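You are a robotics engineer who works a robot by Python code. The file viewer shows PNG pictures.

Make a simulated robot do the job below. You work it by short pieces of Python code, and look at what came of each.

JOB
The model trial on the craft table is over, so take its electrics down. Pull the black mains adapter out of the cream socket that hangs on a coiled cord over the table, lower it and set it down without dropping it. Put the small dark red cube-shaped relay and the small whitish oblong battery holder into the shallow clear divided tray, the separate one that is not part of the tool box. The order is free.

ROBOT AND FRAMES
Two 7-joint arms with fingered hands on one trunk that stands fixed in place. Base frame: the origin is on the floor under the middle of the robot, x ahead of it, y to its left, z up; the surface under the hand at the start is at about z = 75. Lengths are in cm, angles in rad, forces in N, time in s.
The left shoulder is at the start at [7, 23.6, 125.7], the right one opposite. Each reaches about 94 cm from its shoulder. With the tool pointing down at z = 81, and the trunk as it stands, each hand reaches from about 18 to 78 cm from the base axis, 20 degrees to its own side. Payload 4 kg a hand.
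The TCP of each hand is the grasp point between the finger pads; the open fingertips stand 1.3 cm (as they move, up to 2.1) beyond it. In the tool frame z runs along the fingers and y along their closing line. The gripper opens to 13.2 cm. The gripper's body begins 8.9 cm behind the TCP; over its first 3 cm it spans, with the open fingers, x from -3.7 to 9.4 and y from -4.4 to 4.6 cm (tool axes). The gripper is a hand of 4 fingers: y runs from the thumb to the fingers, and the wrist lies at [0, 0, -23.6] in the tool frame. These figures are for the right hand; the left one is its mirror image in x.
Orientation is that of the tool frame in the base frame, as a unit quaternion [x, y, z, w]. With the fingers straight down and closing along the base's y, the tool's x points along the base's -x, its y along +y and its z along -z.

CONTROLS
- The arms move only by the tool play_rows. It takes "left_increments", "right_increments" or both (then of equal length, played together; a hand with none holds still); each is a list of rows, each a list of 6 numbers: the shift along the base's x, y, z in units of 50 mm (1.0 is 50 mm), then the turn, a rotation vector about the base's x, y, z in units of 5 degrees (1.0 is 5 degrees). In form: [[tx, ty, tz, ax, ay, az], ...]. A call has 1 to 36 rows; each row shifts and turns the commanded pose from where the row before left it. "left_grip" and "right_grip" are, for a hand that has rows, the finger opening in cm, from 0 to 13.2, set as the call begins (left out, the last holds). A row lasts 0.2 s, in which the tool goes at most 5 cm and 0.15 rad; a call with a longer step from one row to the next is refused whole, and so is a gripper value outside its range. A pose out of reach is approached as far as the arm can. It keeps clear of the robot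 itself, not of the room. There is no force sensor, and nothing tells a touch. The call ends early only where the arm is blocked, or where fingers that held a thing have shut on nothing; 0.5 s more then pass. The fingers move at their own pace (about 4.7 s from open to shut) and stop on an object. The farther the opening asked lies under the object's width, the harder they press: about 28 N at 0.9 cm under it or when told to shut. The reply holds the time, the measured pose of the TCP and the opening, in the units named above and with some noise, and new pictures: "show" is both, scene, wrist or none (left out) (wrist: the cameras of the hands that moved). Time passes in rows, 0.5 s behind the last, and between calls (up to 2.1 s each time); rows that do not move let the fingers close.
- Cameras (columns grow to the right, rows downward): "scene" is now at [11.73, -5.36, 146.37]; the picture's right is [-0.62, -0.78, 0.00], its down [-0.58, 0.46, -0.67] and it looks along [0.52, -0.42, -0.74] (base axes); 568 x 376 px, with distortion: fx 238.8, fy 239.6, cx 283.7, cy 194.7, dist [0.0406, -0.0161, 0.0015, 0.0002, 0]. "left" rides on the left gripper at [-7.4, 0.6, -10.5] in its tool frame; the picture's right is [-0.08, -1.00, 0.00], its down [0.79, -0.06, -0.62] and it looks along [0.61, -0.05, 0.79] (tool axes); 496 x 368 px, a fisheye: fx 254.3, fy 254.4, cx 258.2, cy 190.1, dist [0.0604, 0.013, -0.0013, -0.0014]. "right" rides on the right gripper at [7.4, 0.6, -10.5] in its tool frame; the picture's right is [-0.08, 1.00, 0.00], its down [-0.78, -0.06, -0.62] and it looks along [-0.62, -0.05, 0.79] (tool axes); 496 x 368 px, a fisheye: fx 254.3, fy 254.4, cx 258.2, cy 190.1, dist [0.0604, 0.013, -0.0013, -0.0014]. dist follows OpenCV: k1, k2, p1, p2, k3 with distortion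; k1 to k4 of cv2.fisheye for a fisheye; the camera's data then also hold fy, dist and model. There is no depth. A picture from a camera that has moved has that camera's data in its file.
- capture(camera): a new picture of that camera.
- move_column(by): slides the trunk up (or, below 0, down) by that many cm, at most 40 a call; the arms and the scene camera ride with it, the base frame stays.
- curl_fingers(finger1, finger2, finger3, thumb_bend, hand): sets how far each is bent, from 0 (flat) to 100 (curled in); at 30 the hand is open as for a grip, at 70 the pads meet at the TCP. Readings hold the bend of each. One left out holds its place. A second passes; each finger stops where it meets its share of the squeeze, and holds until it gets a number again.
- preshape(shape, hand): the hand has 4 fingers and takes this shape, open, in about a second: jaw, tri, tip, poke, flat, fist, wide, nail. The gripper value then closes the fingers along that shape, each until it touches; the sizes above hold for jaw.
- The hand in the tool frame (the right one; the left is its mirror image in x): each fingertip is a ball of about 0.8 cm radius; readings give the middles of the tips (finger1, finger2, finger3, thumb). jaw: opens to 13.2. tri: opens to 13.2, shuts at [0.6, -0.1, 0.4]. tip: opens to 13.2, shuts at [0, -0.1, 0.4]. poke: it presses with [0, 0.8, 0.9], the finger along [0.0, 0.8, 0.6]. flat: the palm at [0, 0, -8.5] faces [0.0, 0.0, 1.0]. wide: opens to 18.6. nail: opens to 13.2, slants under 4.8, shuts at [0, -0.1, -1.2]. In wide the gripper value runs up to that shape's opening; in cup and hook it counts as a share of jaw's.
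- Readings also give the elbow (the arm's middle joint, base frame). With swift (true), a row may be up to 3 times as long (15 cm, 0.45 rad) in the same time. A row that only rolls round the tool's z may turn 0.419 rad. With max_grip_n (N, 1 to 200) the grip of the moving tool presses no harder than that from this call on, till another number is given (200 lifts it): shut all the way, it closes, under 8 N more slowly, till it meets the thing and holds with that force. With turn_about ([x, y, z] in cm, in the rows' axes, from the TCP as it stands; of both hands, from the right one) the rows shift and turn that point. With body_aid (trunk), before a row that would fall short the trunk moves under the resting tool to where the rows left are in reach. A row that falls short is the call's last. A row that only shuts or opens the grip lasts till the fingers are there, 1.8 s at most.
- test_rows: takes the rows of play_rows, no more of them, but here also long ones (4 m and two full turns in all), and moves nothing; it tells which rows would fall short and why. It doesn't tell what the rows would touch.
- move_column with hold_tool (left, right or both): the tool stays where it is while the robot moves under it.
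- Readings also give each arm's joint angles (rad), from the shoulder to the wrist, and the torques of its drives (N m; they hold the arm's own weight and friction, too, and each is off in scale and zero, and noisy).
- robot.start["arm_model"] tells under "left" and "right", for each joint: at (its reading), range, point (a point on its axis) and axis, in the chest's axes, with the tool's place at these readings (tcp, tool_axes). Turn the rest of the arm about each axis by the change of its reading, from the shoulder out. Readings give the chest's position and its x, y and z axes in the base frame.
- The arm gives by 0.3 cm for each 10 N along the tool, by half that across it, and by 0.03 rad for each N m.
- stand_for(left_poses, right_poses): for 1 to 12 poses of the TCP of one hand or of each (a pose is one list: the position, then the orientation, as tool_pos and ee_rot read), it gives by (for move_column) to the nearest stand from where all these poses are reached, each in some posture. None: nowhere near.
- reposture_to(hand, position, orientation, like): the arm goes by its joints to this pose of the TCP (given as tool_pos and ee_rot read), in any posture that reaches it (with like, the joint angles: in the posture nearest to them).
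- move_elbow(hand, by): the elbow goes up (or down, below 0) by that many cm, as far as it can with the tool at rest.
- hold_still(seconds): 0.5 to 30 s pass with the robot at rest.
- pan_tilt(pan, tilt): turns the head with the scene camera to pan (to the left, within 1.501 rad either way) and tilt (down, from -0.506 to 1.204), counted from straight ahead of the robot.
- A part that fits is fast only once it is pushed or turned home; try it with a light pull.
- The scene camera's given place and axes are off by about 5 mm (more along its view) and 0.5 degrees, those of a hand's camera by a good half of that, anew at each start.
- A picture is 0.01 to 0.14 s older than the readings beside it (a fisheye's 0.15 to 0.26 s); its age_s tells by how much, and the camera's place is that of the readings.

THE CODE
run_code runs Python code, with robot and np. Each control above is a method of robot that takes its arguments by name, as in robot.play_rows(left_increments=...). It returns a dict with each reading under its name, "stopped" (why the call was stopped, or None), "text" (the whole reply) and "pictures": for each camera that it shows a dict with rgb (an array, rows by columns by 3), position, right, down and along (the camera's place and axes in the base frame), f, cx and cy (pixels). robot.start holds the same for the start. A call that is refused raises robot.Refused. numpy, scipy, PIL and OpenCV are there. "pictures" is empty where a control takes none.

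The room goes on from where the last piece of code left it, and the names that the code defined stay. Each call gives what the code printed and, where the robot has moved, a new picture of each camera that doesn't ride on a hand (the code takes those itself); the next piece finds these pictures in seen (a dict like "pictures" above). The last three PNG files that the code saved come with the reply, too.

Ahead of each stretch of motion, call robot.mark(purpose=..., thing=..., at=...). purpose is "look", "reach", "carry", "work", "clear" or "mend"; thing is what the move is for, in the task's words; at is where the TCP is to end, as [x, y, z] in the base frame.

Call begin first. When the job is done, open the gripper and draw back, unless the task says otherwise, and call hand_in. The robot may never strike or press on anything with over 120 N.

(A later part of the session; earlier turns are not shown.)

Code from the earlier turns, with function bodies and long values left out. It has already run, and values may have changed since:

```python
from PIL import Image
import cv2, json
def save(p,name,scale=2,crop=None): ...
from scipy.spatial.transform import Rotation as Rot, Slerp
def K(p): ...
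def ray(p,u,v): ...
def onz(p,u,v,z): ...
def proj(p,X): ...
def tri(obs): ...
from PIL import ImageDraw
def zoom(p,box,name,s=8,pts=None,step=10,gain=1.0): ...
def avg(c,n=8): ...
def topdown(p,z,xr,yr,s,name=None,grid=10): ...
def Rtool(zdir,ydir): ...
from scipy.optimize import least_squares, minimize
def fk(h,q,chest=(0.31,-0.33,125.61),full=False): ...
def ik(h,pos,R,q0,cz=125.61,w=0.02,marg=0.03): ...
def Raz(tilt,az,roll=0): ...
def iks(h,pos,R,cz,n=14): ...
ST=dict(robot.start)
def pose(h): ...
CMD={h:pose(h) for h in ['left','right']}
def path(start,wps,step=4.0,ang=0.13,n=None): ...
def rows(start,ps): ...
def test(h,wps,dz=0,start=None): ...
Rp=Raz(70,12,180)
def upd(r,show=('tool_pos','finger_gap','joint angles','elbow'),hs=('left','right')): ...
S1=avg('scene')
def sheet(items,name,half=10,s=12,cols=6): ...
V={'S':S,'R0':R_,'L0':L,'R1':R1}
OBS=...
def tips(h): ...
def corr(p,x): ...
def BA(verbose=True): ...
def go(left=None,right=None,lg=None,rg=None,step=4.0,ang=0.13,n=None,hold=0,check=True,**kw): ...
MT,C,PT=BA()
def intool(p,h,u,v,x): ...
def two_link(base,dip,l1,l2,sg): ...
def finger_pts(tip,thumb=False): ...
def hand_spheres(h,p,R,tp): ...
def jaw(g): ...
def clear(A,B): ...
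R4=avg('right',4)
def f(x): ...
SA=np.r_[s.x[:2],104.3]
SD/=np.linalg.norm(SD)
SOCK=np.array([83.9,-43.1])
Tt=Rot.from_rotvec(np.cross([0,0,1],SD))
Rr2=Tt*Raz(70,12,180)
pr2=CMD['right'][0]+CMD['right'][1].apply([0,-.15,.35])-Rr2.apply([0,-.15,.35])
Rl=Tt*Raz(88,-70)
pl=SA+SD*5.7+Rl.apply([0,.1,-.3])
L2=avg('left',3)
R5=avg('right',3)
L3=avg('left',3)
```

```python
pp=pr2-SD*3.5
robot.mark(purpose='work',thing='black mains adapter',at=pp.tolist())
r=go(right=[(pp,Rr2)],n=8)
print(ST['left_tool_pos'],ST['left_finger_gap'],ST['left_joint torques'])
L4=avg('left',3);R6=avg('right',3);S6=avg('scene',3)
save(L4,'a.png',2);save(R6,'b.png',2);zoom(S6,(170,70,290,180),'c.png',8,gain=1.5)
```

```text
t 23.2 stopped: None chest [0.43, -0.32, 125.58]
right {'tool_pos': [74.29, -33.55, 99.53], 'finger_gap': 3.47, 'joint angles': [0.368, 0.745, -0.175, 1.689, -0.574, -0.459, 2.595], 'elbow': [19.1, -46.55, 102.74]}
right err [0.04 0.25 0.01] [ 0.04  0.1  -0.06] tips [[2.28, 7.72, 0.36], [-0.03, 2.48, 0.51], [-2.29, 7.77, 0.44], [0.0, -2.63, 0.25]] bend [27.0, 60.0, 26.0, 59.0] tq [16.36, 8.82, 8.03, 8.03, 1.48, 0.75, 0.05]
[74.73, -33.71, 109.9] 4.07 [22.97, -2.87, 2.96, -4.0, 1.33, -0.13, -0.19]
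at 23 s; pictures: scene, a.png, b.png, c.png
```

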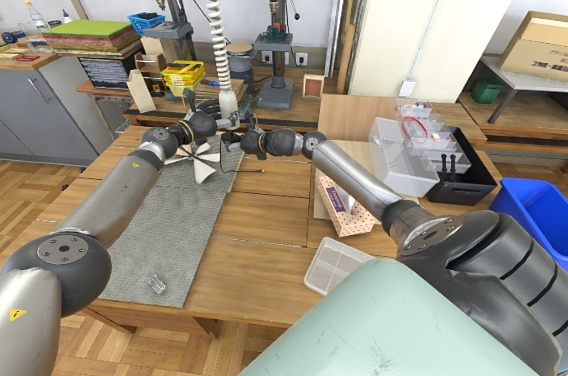

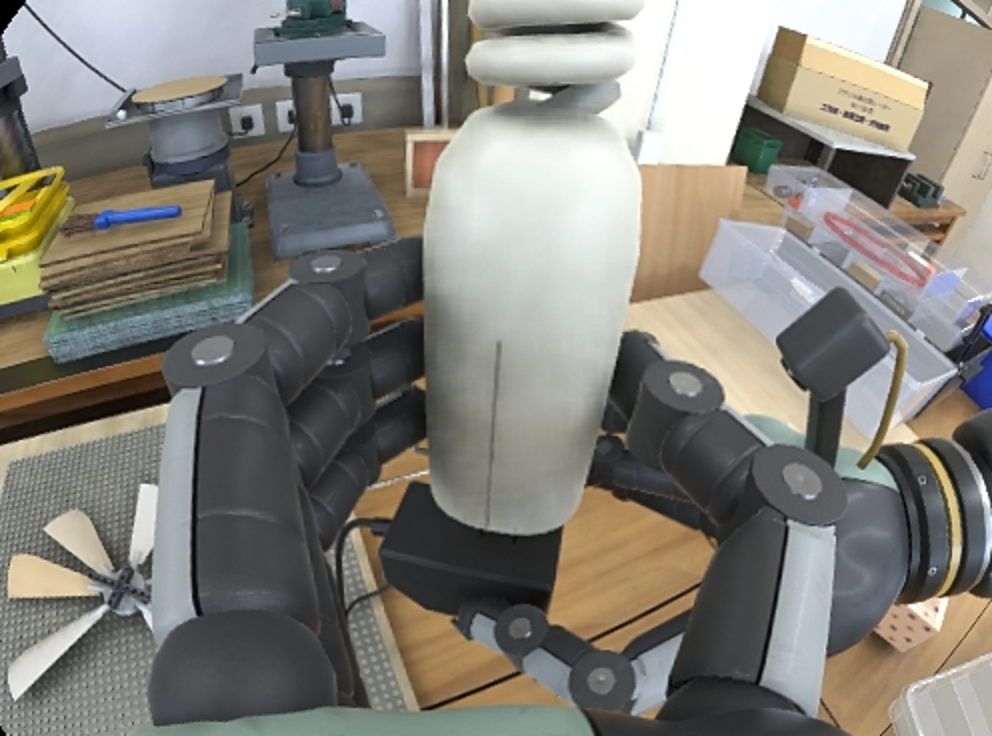

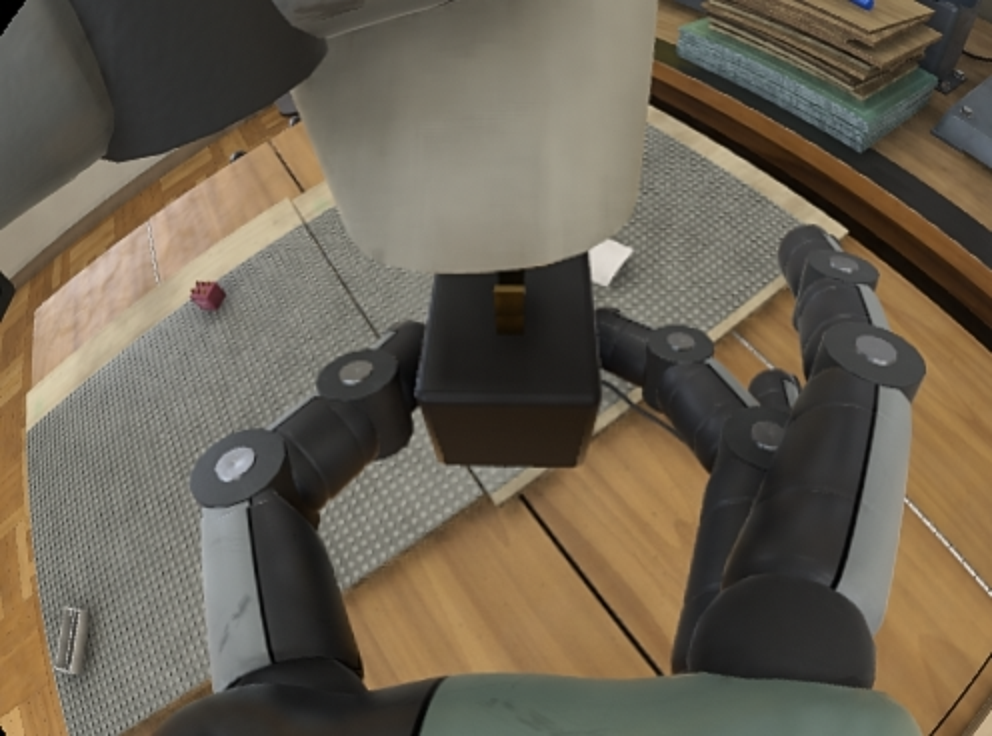

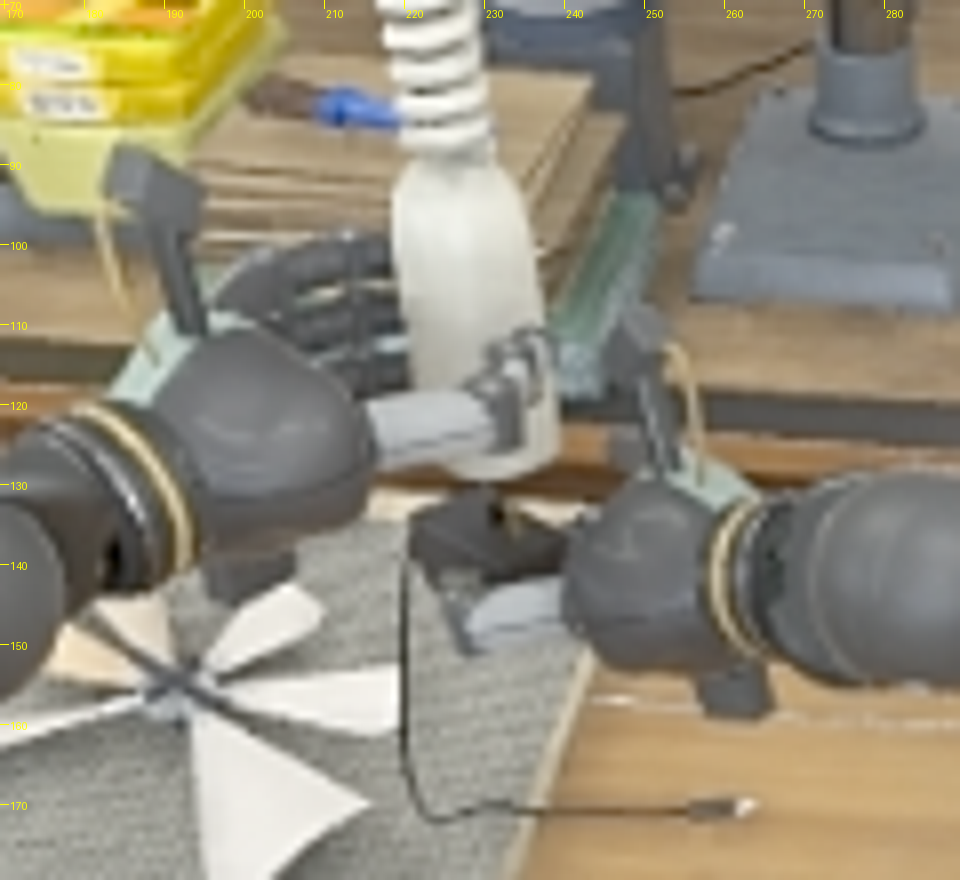

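```python
cS1=corr(S1,MT['S']);P1=np.array([67.82,-46.97,106.82])
for y in [-1.5,0,1.5]:
    o_=[]
    for u_,v in [(303,134),(309,135.5),(313.8,133)]:
        o,d=ray(cS1,u_,v);o=Rp.inv().apply(o-P1);d=Rp.inv().apply(d);o_.append(o+d*(y-o[1])/d[1])
    print(np.array(o_))
cR6=corr(R6,MT['R']);Pc,Rc=pose('right')
w2,hh,ll=1.93,3.25,6.6
corn=np.array([[0,w2,hh],[0,-w2,hh],[0,w2,0],[0,-w2,0],[ll,w2,hh],[ll,-w2,hh],[ll,w2,0],[ll,-w2,0]])
uv=np.array([(414,403),(600,406),(442,464),(578,467)])/2-.5
cL4=corr(L4,MT['L']);uvl=np.array([(379,556),(410,481),(556,587),(384,583)])/2-.5
def f(x):
    X=x[:3]+(Rot.from_rotvec(x[3:])*Rot.from_euler('z',12,degrees=True)).apply(corn)
    return np.r_[(proj(cR6,X[:4])-uv).ravel(),(proj(cL4,X[[4,5,0,6]])-uvl).ravel()*.5]
s=least_squares(f,np.r_[Pc+[-1.8,0,-1.8],0,0,0]);print(s.x[:3],np.degrees(s.x[3:]),s.fun)
X=s.x[:3]+(Rot.from_rotvec(s.x[3:])*Rot.from_euler('z',12,degrees=True)).apply(corn);AT=Rc.inv().apply(X-Pc);print(AT)
for t in [70,65,62,58,55]:
  for ro in [180,176,184,186]:
    R=Raz(t,12,ro);H=hand_spheres('right',np.zeros(3),R,ST['right_fingertips']);low=H[0][:,2]-H[1];lab=np.array(H[2])
    print(t,ro,'adapter',R.apply(AT)[[2,3,6,7],2],{k:round(float(low[lab==k].min()),2) for k in ['f3','th','palm','box','wr']})
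```

```text
[[ -4.91  -1.5  -10.88]
 [ -5.27  -1.5  -13.06]
 [ -4.39  -1.5  -15.01]]
[[ -5.7    0.    -9.51]
 [ -6.06   0.   -11.75]
 [ -5.16   0.   -13.76]]
[[ -6.48   1.5   -8.14]
 [ -6.86   1.5  -10.44]
 [ -5.93   1.5  -12.51]]
[ 71.8  -33.92  97.79] [ 6.61  4.87 -2.82] [ 0.66  0.67 -0.84  0.12 -2.19  0.59  2.3   0.04 -1.45 -2.09 -0.76 -1.45
 -1.9  -0.32 -0.12  2.12]
[[ 0.62 -1.76 -2.67]
 [ 0.34  2.09 -2.77]
 [-2.44 -1.95 -1.6 ]
 [-2.72  1.9  -1.69]
 [ 2.79 -1.45  3.55]
 [ 2.51  2.4   3.46]
 [-0.28 -1.64  4.63]
 [-0.55  2.21  4.53]]
70 180 adapter [-1.75 -1.97 -1.84 -2.07] {'f3': -3.1, 'th': -0.89, 'palm': -0.15, 'box': -2.46, 'wr': 2.21}
70 176 adapter [-1.87 -1.84 -1.95 -1.92] {'f3': -2.59, 'th': -1.06, 'palm': -0.28, 'box': -2.45, 'wr': 2.21}
70 184 adapter [-1.61 -2.09 -1.73 -2.21] {'f3': -3.61, 'th': -0.71, 'palm': -0.29, 'box': -2.45, 'wr': 2.21}
70 186 adapter [-1.54 -2.15 -1.68 -2.28] {'f3': -3.85, 'th': -0.63, 'palm': -0.35, 'box': -2.43, 'wr': 2.21}
65 180 adapter [-1.54 -1.75 -2.21 -2.42] {'f3': -3.06, 'th': -0.91, 'palm': 0.78, 'box': -1.17, 'wr': 3.58}
65 176 adapter [-1.65 -1.62 -2.31 -2.28] {'f3': -2.57, 'th': -1.07, 'palm': 0.66, 'box': -1.16, 'wr': 3.58}
65 184 adapter [-1.41 -1.86 -2.1  -2.56] {'f3': -3.55, 'th': -0.74, 'palm': 0.65, 'box': -1.16, 'wr': 3.58}
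65 186 adapter [-1.34 -1.91 -2.05 -2.62] {'f3': -3.79, 'th': -0.66, 'palm': 0.59, 'box': -1.14, 'wr': 3.58}
62 180 adapter [-1.4  -1.6  -2.42 -2.62] {'f3': -3.03, 'th': -0.92, 'palm': 1.33, 'box': -0.4, 'wr': 4.38}
62 176 adapter [-1.52 -1.48 -2.52 -2.48] {'f3': -2.55, 'th': -1.08, 'palm': 1.21, 'box': -0.39, 'wr': 4.38}
62 184 adapter [-1.28 -1.72 -2.31 -2.75] {'f3': -3.5, 'th': -0.76, 'palm': 1.2, 'box': -0.39, 'wr': 4.38}
62 186 adapter [-1.21 -1.77 -2.26 -2.82] {'f3': -3.73, 'th': -0.67, 'palm': 1.14, 'box': -0.38, 'wr': 4.38}
58 180 adapter [-1.22 -1.41 -2.69 -2.87] {'f3': -2.98, 'th': -0.93, 'palm': 2.04, 'box': 0.62, 'wr': 5.41}
58 176 adapter [-1.33 -1.29 -2.78 -2.74] {'f3': -2.51, 'th': -1.09, 'palm': 1.93, 'box': 0.63, 'wr': 5.41}
58 184 adapter [-1.1  -1.51 -2.59 -3.  ] {'f3': -3.43, 'th': -0.78, 'palm': 1.92, 'box': 0.63, 'wr': 5.41}
58 186 adapter [-1.04 -1.56 -2.54 -3.06] {'f3': -3.65, 'th': -0.7, 'palm': 1.86, 'box': 0.64, 'wr': 5.41}
55 180 adapter [-1.08 -1.25 -2.88 -3.05] {'f3': -2.93, 'th': -0.94, 'palm': 2.56, 'box': 1.37, 'wr': 6.15}
55 176 adapter [-1.19 -1.14 -2.97 -2.93] {'f3': -2.48, 'th': -1.09, 'palm': 2.45, 'box': 1.38, 'wr': 6.15}
55 184 adapter [-0.96 -1.36 -2.79 -3.18] {'f3': -3.37, 'th': -0.79, 'palm': 2.45, 'box': 1.38, 'wr': 6.15}
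55 186 adapter [-0.9  -1.4  -2.74 -3.24] {'f3': -3.58, 'th': -0.72, 'palm': 2.39, 'box': 1.4, 'wr': 6.15}
at 23 s; pictures: none, as the robot has not moved
```

```python
def play(left=None,right=None,lg=None,rg=None,hold=0,lead=0,**kw):
    """play explicit pose lists"""
    W={h:w for h,w in (('left',left),('right',right)) if w is not None};n=max(map(len,W.values()))
    args={h+'_increments':[[0.]*6]*lead+rows(CMD[h],w)+[[0.]*6]*(n-len(w)+hold) for h,w in W.items()}
    t=robot.test_rows(**args)['text']
    if 'fall short' in t: print('NOT PLAYED',t);return None
    if lg is not None: args['left_grip']=lg
    if rg is not None: args['right_grip']=rg
    r=upd(robot.play_rows(**args,**kw),hs=list(W))
    for h in W:
        CMD[h]=W[h][-1];p,R=pose(h)
        print(h,'err',p-CMD[h][0],np.degrees((R*CMD[h][1].inv()).as_rotvec()),'tips',ST[h+'_fingertips'],'bend',ST[h+'_bend'],'tq',ST[h+'_joint torques'])
    return r
def seg(start,*parts):
    out=[]
    for p,R,n in parts:
        out+=path(start,[(p,R)],n=n);start=out[-1]
    return out
Rs=Raz(66.5,12,172);ps_=np.array([56,-33,77.35])
robot.mark(purpose='carry',thing='black mains adapter',at=ps_.tolist())
r=play(right=seg(CMD['right'],(pp+[-1.5,0,-2],Rr2,2),(ps_+[1.5,0,3.5],Rs,10),(ps_+[0,0,1.2],Rs,3),(ps_,Rs,4)))
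R7=avg('right',3);S7=avg('scene',3)
save(R7,'b.png',2);zoom(S7,(190,150,340,260),'c.png',8,gain=1.5)
```

```text
t 27.9 stopped: None chest [0.44, -0.23, 125.52]
right {'tool_pos': [56.14, -32.93, 77.5], 'finger_gap': 3.51, 'joint angles': [-0.305, 0.719, -0.223, 1.775, 0.009, -0.161, 2.07], 'elbow': [1.68, -45.58, 99.42]}
right err [0.14 0.07 0.15] [ 0.08 -0.13 -0.12] tips [[2.28, 7.72, 0.36], [0.03, 2.37, 0.53], [-2.29, 7.77, 0.44], [-0.02, -2.74, 0.39]] bend [27.0, 61.0, 26.0, 59.0] tq [4.54, 8.57, 5.93, 8.26, 0.87, 0.73, 0.08]
at 28 s; pictures: scene, b.png, c.png
```

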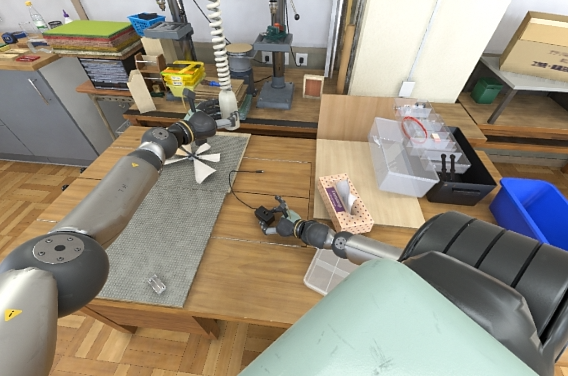

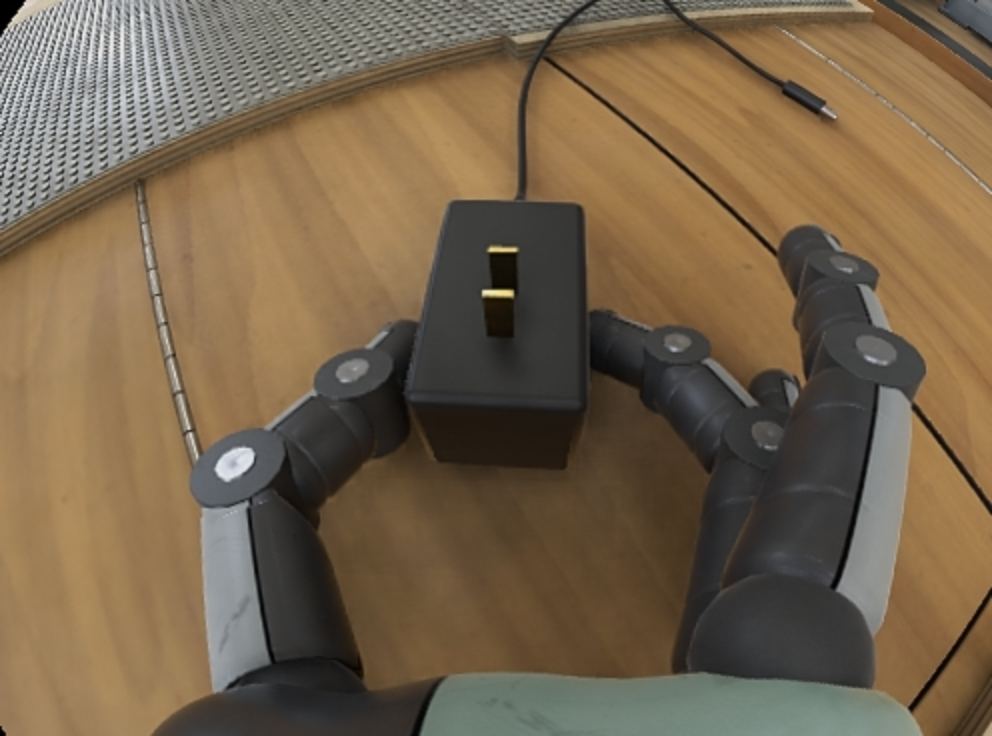

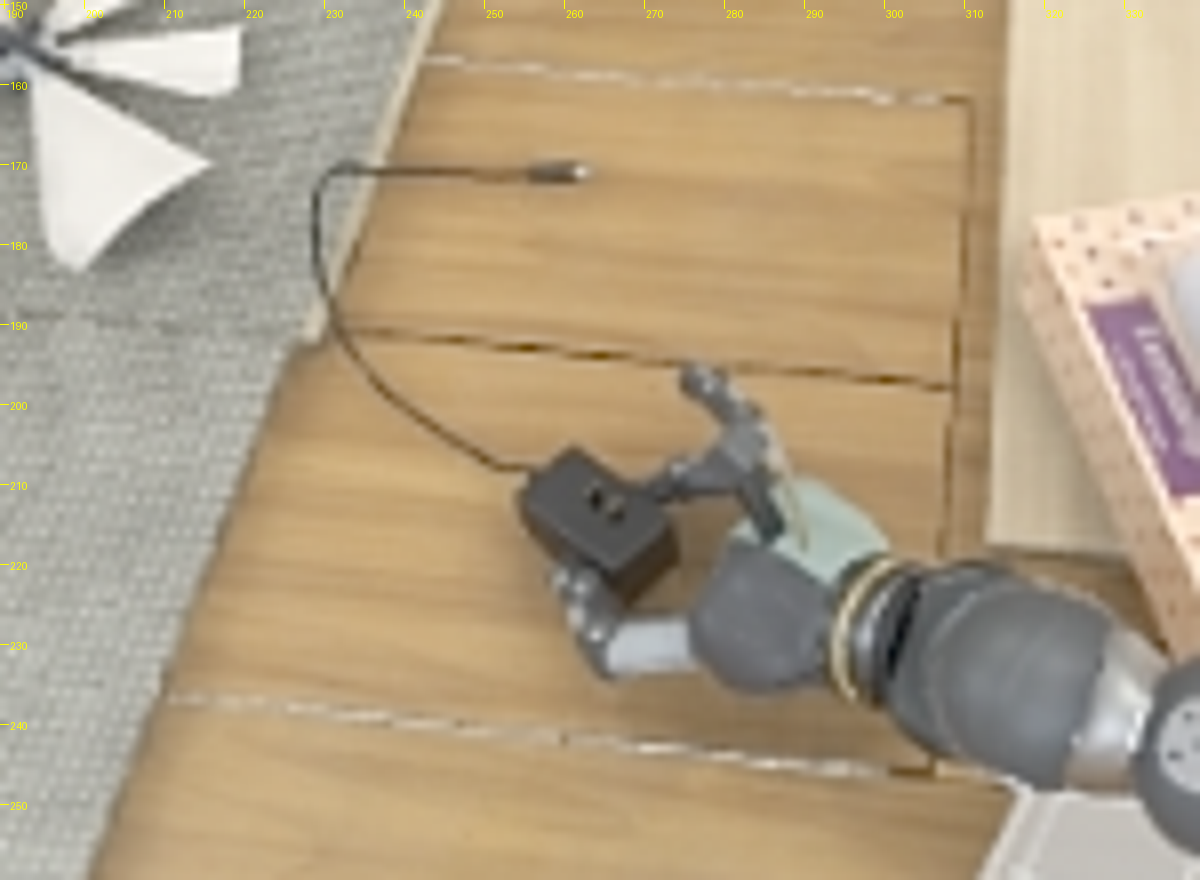

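```python
ps_=ps_-[0,0,.4]
r=play(right=seg(CMD['right'],(ps_,Rs,2)))
R8=avg('right',3)
W=Image.new('RGB',(1400,700))
for i,p in enumerate([R7,R8]): W.paste(Image.fromarray((255*(p['rgb']/255.)**.6).astype(np.uint8)).crop((170,85,345,260)).resize((700,700),Image.BICUBIC),(700*i,0))
W.save('a.png')
```

```text
t 28.6 stopped: None chest [0.21, -0.25, 125.67]
right {'tool_pos': [56.09, -32.86, 77.29], 'finger_gap': 3.5, 'joint angles': [-0.304, 0.714, -0.225, 1.768, 0.012, -0.152, 2.066], 'elbow': [2.23, -46.03, 99.32]}
right err [0.09 0.14 0.34] [ 0.24 -0.38 -0.29] tips [[2.28, 7.72, 0.36], [0.03, 2.37, 0.53], [-2.29, 7.77, 0.44], [-0.02, -2.74, 0.39]] bend [27.0, 61.0, 26.0, 59.0] tq [2.9, 7.65, 3.64, 6.48, -0.02, 0.02, -0.01]
at 29 s; pictures: scene, a.png
```

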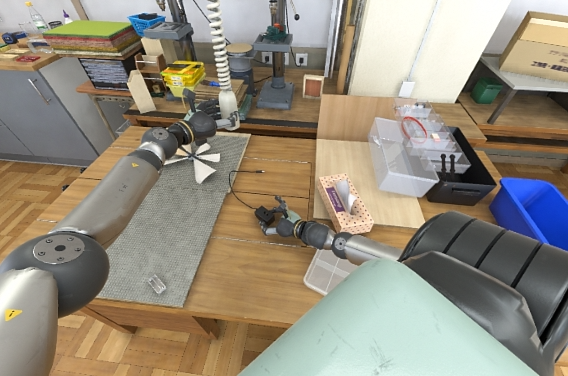

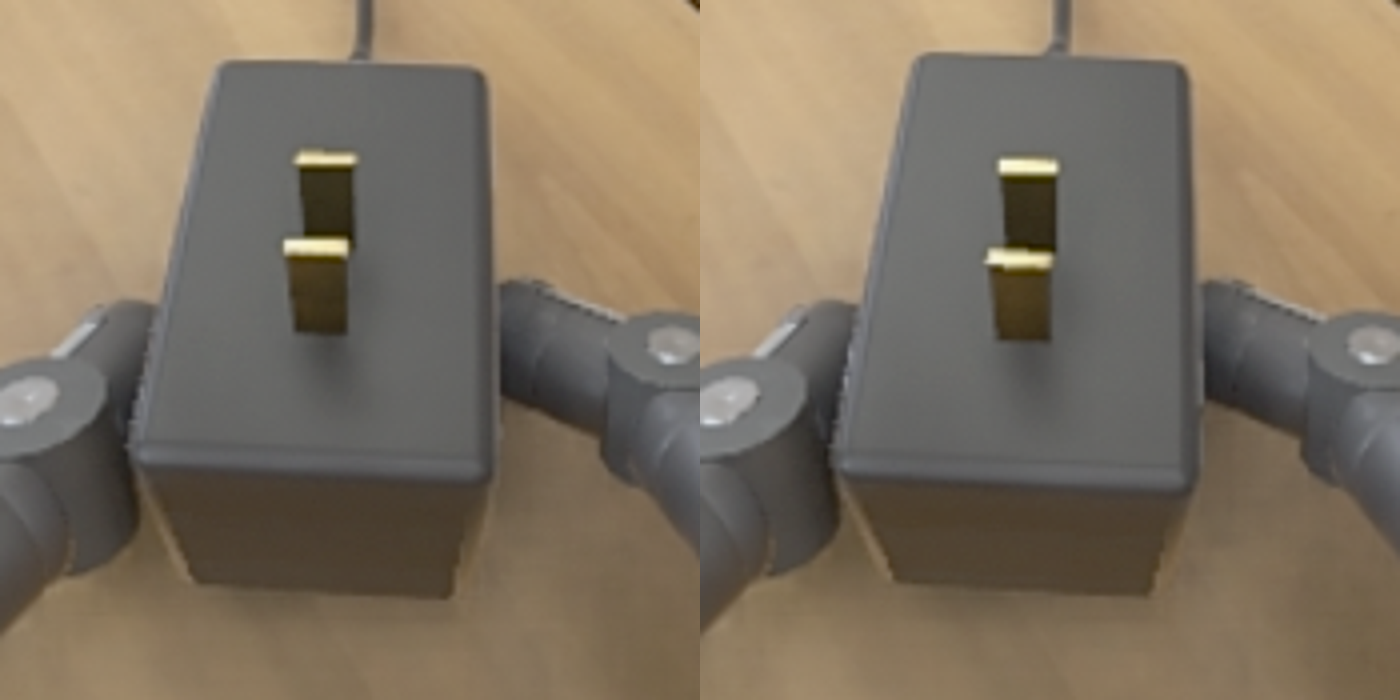

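```python
ul=np.r_[SOCK-SA[:2],0];ul/=np.linalg.norm(ul)
Rl2=Raz(85,-53);pl2=pl+ul*3.4+[0,0,.5]
print(test('left',[(pl2,Rl2)]))
robot.mark(purpose='clear',thing='black mains adapter',at=(ps_+[-3,0,8]).tolist())
r=play(left=seg(CMD['left'],(pl,Rl,1),(pl2,Rl2,9)),right=seg(CMD['right'],(ps_+[0,0,.3],Rs,5),(ps_+[-.7,0,2.5],Rs,2),(ps_+[-3,0,8],Raz(55,12,178),3)),rg=6.5,max_grip_n=6)
L5=avg('left',3);R9=avg('right',3)
save(L5,'a.png',2);save(R9,'b.png',2)
```

```text
every row is in reach
t 32.3 stopped: None chest [0.3, -0.41, 125.67]
left {'tool_pos': [77.01, -35.85, 110.61], 'finger_gap': 4.07, 'joint angles': [1.463, -0.393, -2.08, 0.482, 0.23, 0.0, -2.782], 'elbow': [37.65, 7.82, 120.9]}
right {'tool_pos': [53.16, -33.02, 85.06], 'finger_gap': 6.43, 'joint angles': [-0.4, 0.929, -0.047, 2.108, -0.262, -0.518, 2.489], 'elbow': [1.5, -51.32, 104.94]}
left err [-0.03  0.25  0.1 ] [ 0.1   0.12 -0.16] tips [[-2.29, 2.71, 0.5], [0.04, 2.66, 0.47], [2.28, 2.82, 0.5], [0.05, -3.13, 0.3]] bend [59.0, 59.0, 58.0, 57.0] tq [23.38, -2.9, 4.67, -3.4, 2.35, -0.26, -0.16]
right err [ 0.16 -0.02  0.11] [-0.18  0.01  0.02] tips [[2.29, 10.27, -1.18], [0.03, 3.96, 0.54], [-2.31, 10.03, -0.97], [0.01, -4.18, 0.3]] bend [0.0, 50.0, 2.0, 50.0] tq [5.15, 9.92, 7.25, 7.95, 1.14, 0.42, 0.09]
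at 32 s; pictures: scene, a.png, b.png
```

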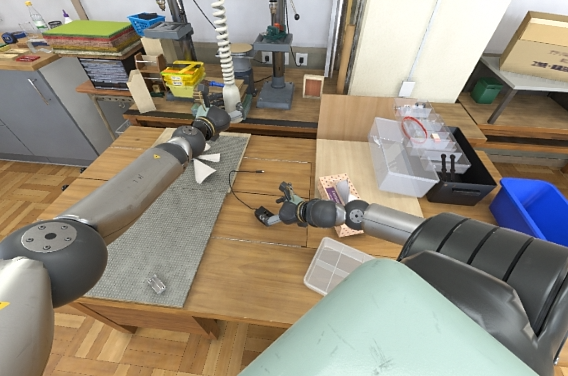

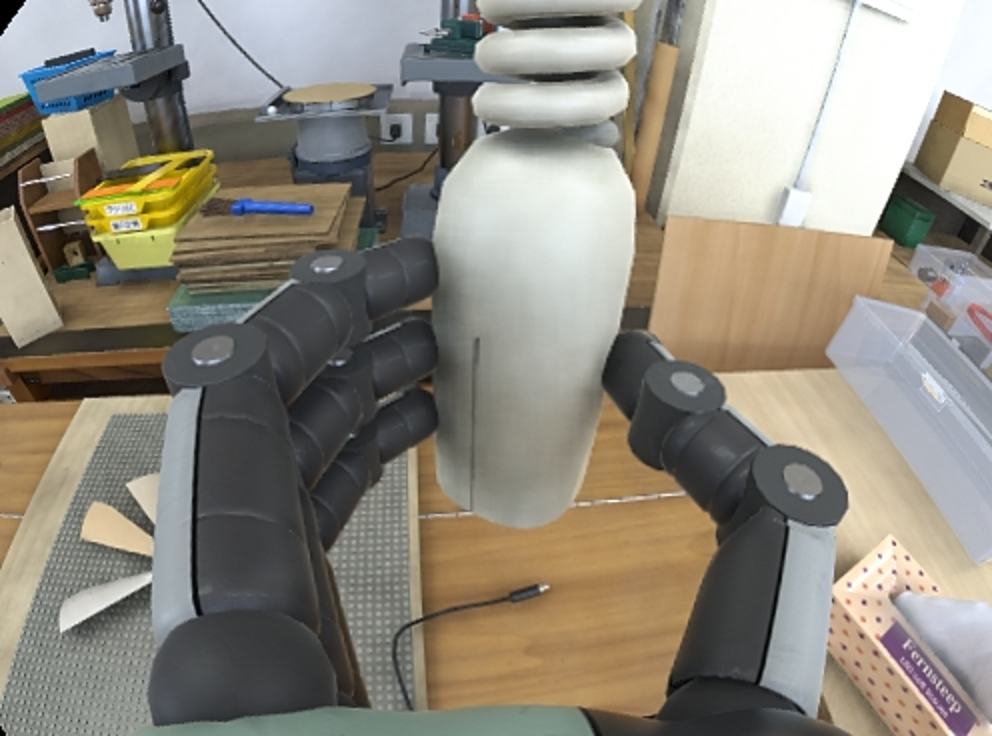

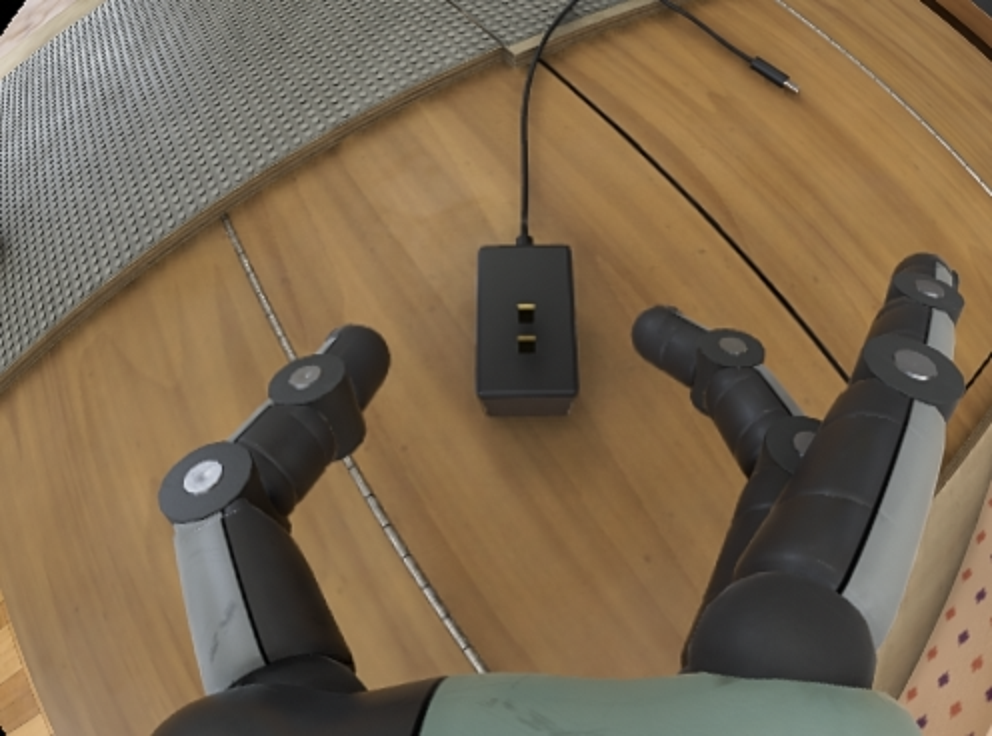

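```python
OBS['holder']={'S':(156.3,283.5),'R0':(454.8,135),'L0':(183.5,49),'R1':(18.5,279)}
V['R4']=R4;OBS['holder']['R4']=(39,264.5);OBS['relay']['R4']=(140.3,128);OBS['matmid']['R4']=(243,259.3);OBS['matnear']['R4']=(27.5,317.5)
MT,C,PT=BA(False);print(PT['holder'],PT['relay'],PT['matnear'])
hc=np.array([onz(C['L0'],u_,v,77.6) for u_,v in [(174.5,37),(186.5,34.3),(192.5,61.7),(180,63.5)]]);print(hc,hc.mean(0))
d=hc[0]+hc[1]-hc[2]-hc[3];print(np.degrees(np.arctan2(d[1],d[0])),np.linalg.norm(d)/2,np.linalg.norm(hc[0]+hc[3]-hc[1]-hc[2])/2)
def test2(wl,wr):
    n=max(len(wl),len(wr));A={}
    for h,w in (('left',wl),('right',wr)):
        A[h+'_increments']=rows(CMD[h],[(np.array(p,float),R) for p,R in w])+[[0.]*6]*(n-len(w))
    return [l[:260] for l in robot.test_rows(**A)['text'].split('\n') if 'fingertips' not in l]
wl=[([70,-26,111.5],Raz(85,-50)),([76,14,119],Raz(62,-10))]
for tg,tp,azp in [(0,0,-66),(20,0,-66),(0,15,-66),(0,15,114),(15,30,114),(15,-15,-66),(0,-20,-66)]:
    wr=[([53,-22,88],Raz(40,12,180)),([55,6.5,87],Raz(tg,12,180)),([55,6.5,77.5],Raz(tg,12,180)),([55,6.5,86],Raz(tg,12,180)),([30,-39,86],Raz(tp,azp,180)),([30,-39,78],Raz(tp,azp,180))]
    print(tg,tp,azp,test2(wl,wr))
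```

```text
[56.01  6.29 77.4 ] [92.18  6.3  77.74] [46.08  3.11 76.06]
[[58.44  7.99 77.6 ]
 [58.93  5.58 77.6 ]
 [53.5   4.48 77.6 ]
 [53.12  7.07 77.6 ]] [56.    6.28 77.6 ]
10.693256845837533 5.466225394380771 2.537371485755216
0 0 -66 ['right hand would fall short: row 2, 3, 4, 5, 6 (row 2: joint 5, 7 at its end (1 is at the shoulder); short by 28.6 cm and 0.716 rad; another posture of the arm reaches the last pose; with body_aid the robot looks for a place from which the rows are in reach)']
20 0 -66 ['right hand would fall short: row 2, 5, 6 (row 2: joint 5, 7 at its end (1 is at the shoulder); short by 28.3 cm and 0.349 rad; another posture of the arm reaches the last pose; with body_aid the robot looks for a place from which the rows are in reach)']
0 15 -66 ['right hand would fall short: row 2, 3, 4, 5 (row 2: joint 5, 7 at its end (1 is at the shoulder); short by 28.6 cm and 0.716 rad; another posture of the arm reaches the last pose; with body_aid the robot looks for a place from which the rows are in reach)']
0 15 114 ['right hand would fall short: row 2, 3, 4, 5 (row 2: joint 5, 7 at its end (1 is at the shoulder); short by 28.6 cm and 0.716 rad; another posture of the arm reaches the last pose; with body_aid the robot looks for a place from which the rows are in reach)']
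15 30 114 ['right hand would fall short: row 2, 3, 4, 5, 6 (row 2: joint 5, 7 at its end (1 is at the shoulder); short by 28.4 cm and 0.436 rad; another posture of the arm reaches the last pose; with body_aid the robot looks for a place from which the rows are in reach)']
15 -15 -66 ['right hand would fall short: row 2, 3, 4, 5, 6 (row 2: joint 5, 7 at its end (1 is at the shoulder); short by 28.4 cm and 0.436 rad; another posture of the arm reaches the last pose; with body_aid the robot looks for a place from which the rows are in reach)']
0 -20 -66 ['right hand would fall short: row 2, 3, 4, 5, 6 (row 2: joint 5, 7 at its end (1 is at the shoulder); short by 28.6 cm and 0.716 rad; another posture of the arm reaches the last pose; with body_aid the robot looks for a place from which the rows are in reach)']
at 32 s; pictures: scene
```

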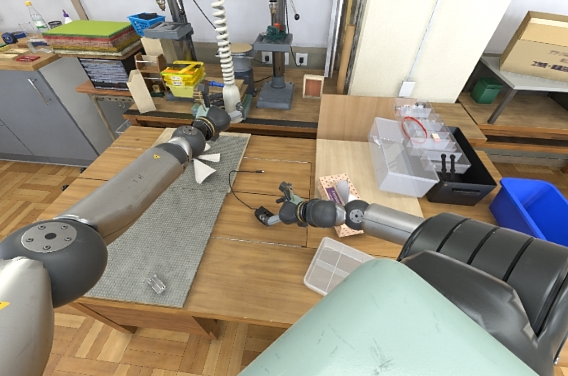

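```python
wl=[([70,-26,111.5],Raz(85,-50)),([76,14,119],Raz(62,-10))]
for tg,tp,azp in [(0,0,-66),(0,0,114),(0,15,-66),(0,15,114),(15,0,114),(-15,0,114)]:
    wr=[([53,-26,88],Raz(35,25,120)),([54,-10,89],Raz(15,30,60)),([55,6.5,87],Raz(tg,11,0)),([55,6.5,77.5],Raz(tg,11,0)),([55,6.5,86],Raz(tg,11,0)),([30,-39,86],Raz(tp,azp,0)),([30,-39,78],Raz(tp,azp,0))]
    print(tg,tp,azp,test2(wl,wr))
```

```text
0 0 -66 ['every row is in reach']
0 0 114 ['every row is in reach']
0 15 -66 ['every row is in reach']
0 15 114 ['every row is in reach']
15 0 114 ['every row is in reach']
-15 0 114 ['right hand would fall short: row 4 (row 4: joint 2, 3 at its end (1 is at the shoulder); short by 3.6 cm and 0.0 rad; another posture of the arm reaches the last pose; with body_aid the robot looks for a place from which the rows are in reach)']
at 32 s; pictures: scene
```

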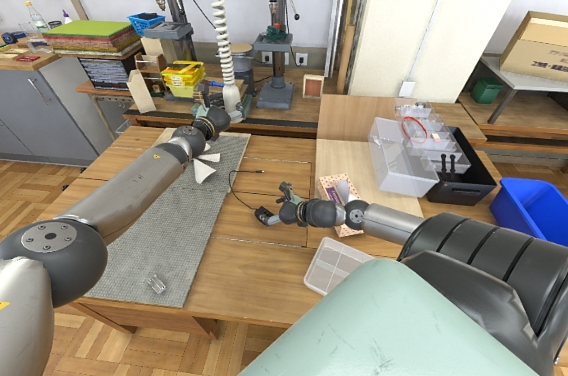

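```python
wl=seg(CMD['left'],(pl2,Rl2,4),(np.array([70.5,-27,111.5]),Raz(85,-50),3),(np.array([76,14,119]),Raz(62,-10),12))
wr=path(CMD['right'],[([53,-24,88],Raz(35,20,120)),([54,-9,88],Raz(15,20,60)),([55,6.2,85],Raz(0,10.7,0))],ang=0.14)
print(len(wr))
robot.mark(purpose='reach',thing='battery holder',at=[55,6.2,85])
r=play(left=wl,right=wr,lg=8.0,rg=5.5)
L6=avg('left',4);R10=avg('right',4)
save(L6,'a.png',2);save(R10,'b.png',2.5)
```

```text
23
t 38.3 stopped: None chest [0.57, 0.08, 125.84]
left {'tool_pos': [75.82, 14.22, 118.86], 'finger_gap': 7.85, 'joint angles': [2.073, 0.679, -1.97, 1.784, -0.719, -0.492, -2.316], 'elbow': [32.93, 43.2, 138.69]}
right {'tool_pos': [55.11, 6.2, 85.0], 'finger_gap': 5.62, 'joint angles': [1.599, -0.093, -1.958, 1.171, -1.215, 0.173, 1.105], 'elbow': [41.36, -17.47, 125.46]}
left err [-0.18  0.22 -0.14] [-0.33  0.04 -0.37] tips [[-2.27, 4.84, 0.46], [0.05, 4.78, 0.59], [2.32, 4.83, 0.52], [-0.03, -4.83, 0.22]] bend [46.0, 46.0, 46.0, 47.0] tq [19.53, -2.84, 9.32, -3.25, 1.09, -0.41, -0.12]
right err [ 0.11 -0.    0.  ] [ 0.1   0.12 -0.26] tips [[2.31, 10.23, -1.21], [0.03, 3.53, 0.48], [-2.31, 10.3, -1.19], [0.01, -3.84, 0.31]] bend [1.0, 53.0, 1.0, 53.0] tq [23.05, -0.34, 7.71, -0.49, 0.0, 0.11, 0.1]
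at 38 s; pictures: scene, a.png, b.png
```

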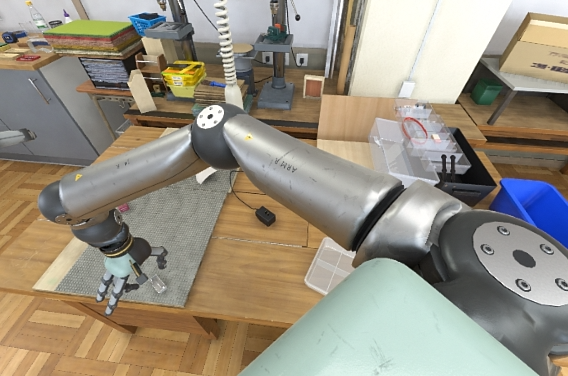

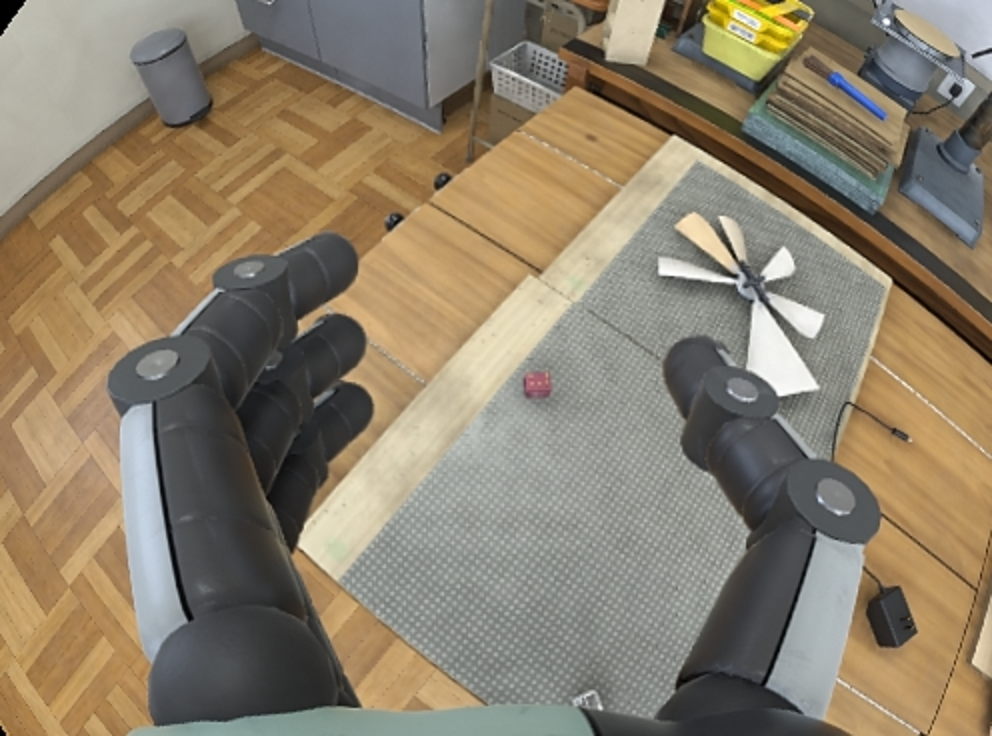

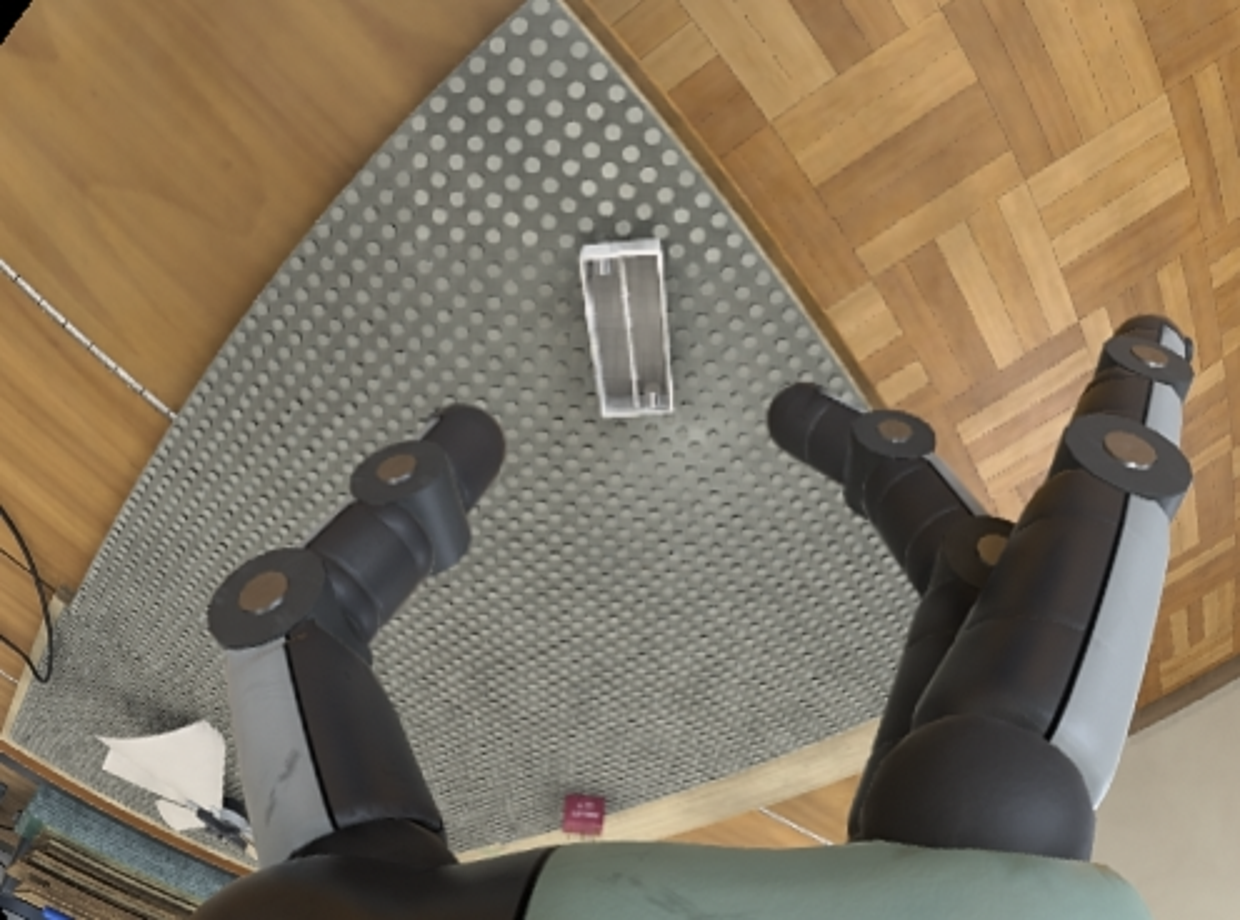

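```python
V['R10']=R10;V['L6']=L6
OBS['relay']['R10']=(233.3,326);OBS['relay']['L6']=(268.6,192.3)
OBS['matfar']['L6']=(445.5,140)
for k,a,b in [('h1',(174.3,36.8),(269,164.5)),('h2',(186.8,34.1),(240.3,166.6)),('h3',(192.7,61.9),(231.8,98.8)),('h4',(179.7,63.7),(264,95.8))]: OBS[k]={'L0':a,'R10':b}
MT,C,PT=BA(False)
hc=np.array([PT[k] for k in ['h1','h2','h3','h4']]);print(hc,hc.mean(0),PT['relay'])
hc=np.array([onz(C['R10'],*OBS[k]['R10'],77.6) for k in ['h1','h2','h3','h4']])
d=hc[0]+hc[1]-hc[2]-hc[3];print(hc.mean(0),np.degrees(np.arctan2(d[1],d[0])),np.linalg.norm(d)/2,np.linalg.norm(hc[0]+hc[3]-hc[1]-hc[2])/2)
zoom(R10,(215,85,285,175),'a.png',10,step=5)
print('cross',tri([(C['S'],335,266.5),(C['R0'],311.5,15),(C['L0'],361,184)]))
print('div end',tri([(C['S'],316,257.3),(C['R0'],324.7,42.5)]))
print('div end2',tri([(C['S'],343.3,246),(C['R0'],277.3,32.3)]))
def traydown(p,z,s=22):
    # tray frame: a along azimuth 24, b along azimuth 114, origin at the first crossing
    a=np.arange(10,-24,-1/s);b=np.arange(11,-11,-1/s);B,A=np.meshgrid(b,a)
    W=TC[None]+A.ravel()[:,None]*ea+B.ravel()[:,None]*eb;W[:,2]=z
    uv=proj(p,W).astype(np.float32).reshape(A.shape+(2,))
    im=Image.fromarray(cv2.remap(p['rgb'],uv[...,0],uv[...,1],cv2.INTER_CUBIC));d=ImageDraw.Draw(im)
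    for i in range(-22,10,2):
        for j in range(-10,11,2): d.ellipse([(11-j)*s-1,(10-i)*s-1,(11-j)*s+1,(10-i)*s+1],fill='red' if i==0 or j==0 else 'blue')
    return im
TC=np.array([26.95,-37.7,78.]);az=np.radians(23.5);ea=np.array([np.cos(az),np.sin(az),0]);eb=np.array([-np.sin(az),np.cos(az),0])
ims=[traydown(C[k],78.8) for k in ['S','R0','L0']]
W=Image.new('RGB',(sum(i.width for i in ims),ims[0].height));x=0
for i in ims: W.paste(i,(x,0));x+=i.width
W.save('b.png')
```

```text
[[58.53  8.01 77.87]
 [59.04  5.66 77.76]
 [53.47  4.62 77.29]
 [53.02  6.96 77.3 ]] [56.01  6.31 77.55] [92.21  6.29 77.74]
[56.03  6.32 77.6 ] 10.460367672205512 5.876810653121769 2.369021677391876
cross (array([ 27.1 , -37.72,  78.35]), [0.13, 0.11, 0.1])
div end (array([ 32.74, -35.12,  78.89]), [0.05, 0.05])
div end2 (array([ 30.34, -44.89,  78.57]), [0.01, 0.01])
at 38 s; pictures: a.png, b.png
```

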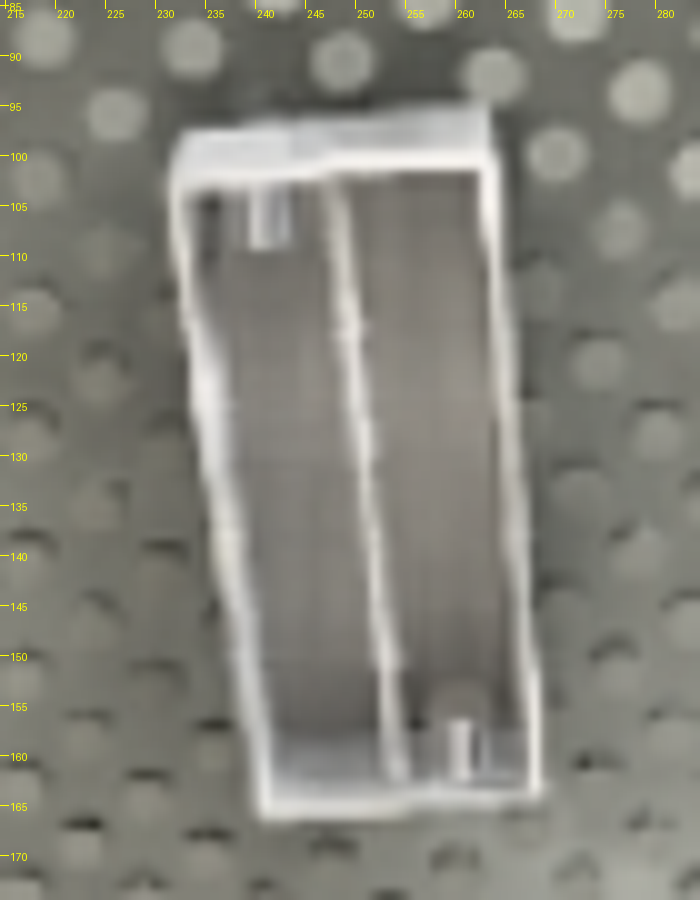

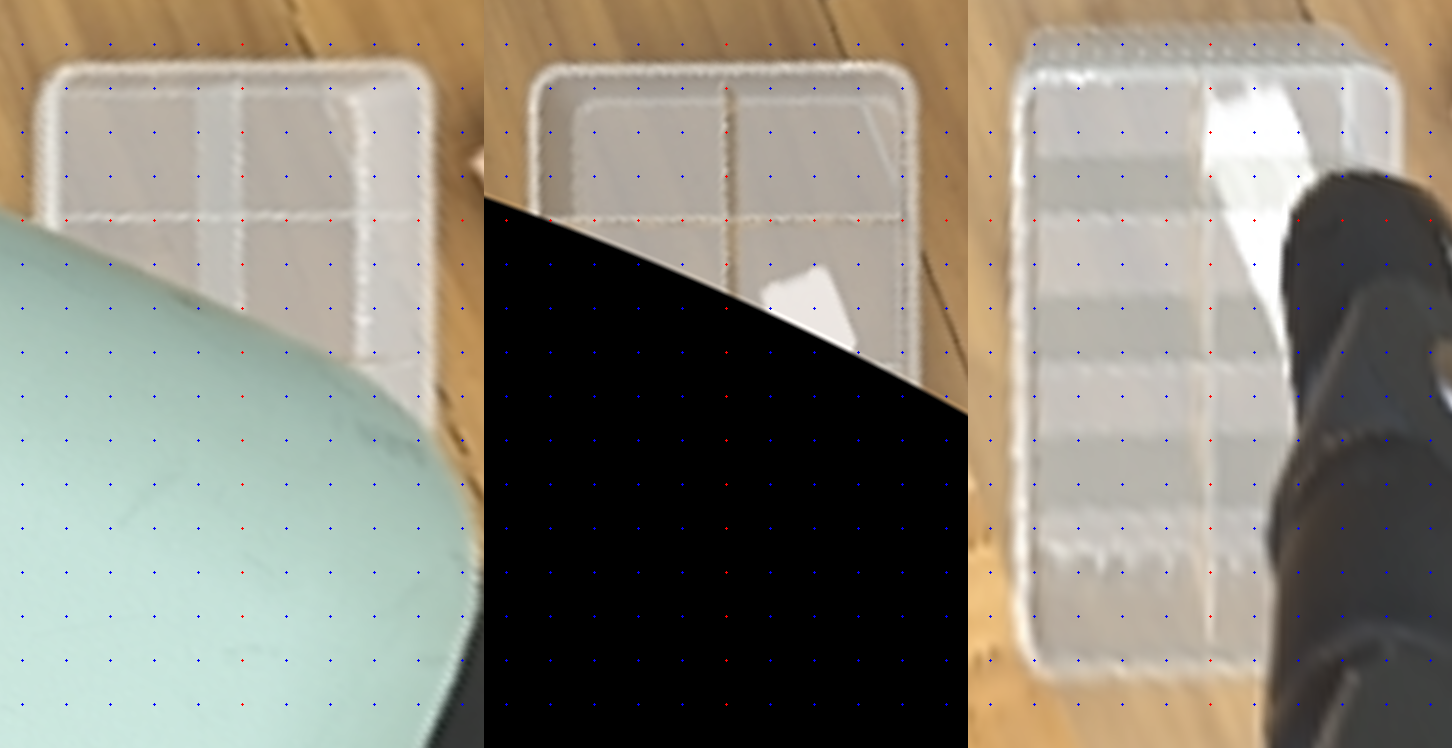

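```python
azh=10.5;eh=np.array([np.cos(np.radians(azh)),np.sin(np.radians(azh)),0])
HC=np.array([56.15,6.35,77.2]);Rh=Raz(14,azh,0);ph=HC-1.5*eh-Rh.apply([0,-.15,.4])-[.1,0,0]
robot.mark(purpose='reach',thing='battery holder',at=ph.tolist())
r=play(right=seg(CMD['right'],(ph+[0,0,1.5],Rh,4),(ph,Rh,3)),rg=4.0)
R11=avg('right',3);save(R11,'b.png',2.5);print(tips('right'))
```

```text
t 39.9 stopped: None chest [0.4, 0.07, 125.82]
right {'tool_pos': [54.61, 6.37, 77.98], 'finger_gap': 4.11, 'joint angles': [1.484, -0.03, -2.028, 1.361, -1.025, -0.227, 1.222], 'elbow': [41.46, -19.78, 121.21]}
right err [0.16 0.16 0.39] [-0.11 -0.09 -0.11] tips [[2.26, 10.11, -1.06], [0.05, 2.82, 0.47], [-2.33, 10.14, -1.19], [0.04, -2.92, 0.29]] bend [2.0, 58.0, 2.0, 58.0] tq [17.4, -1.36, 5.86, 0.18, 0.46, 0.01, 0.06]
[[50.38 15.87 78.44]
 [54.17  9.15 77.51]
 [54.72 16.7  79.68]
 [55.17  3.5  77.7 ]]
at 40 s; pictures: scene, b.png
```

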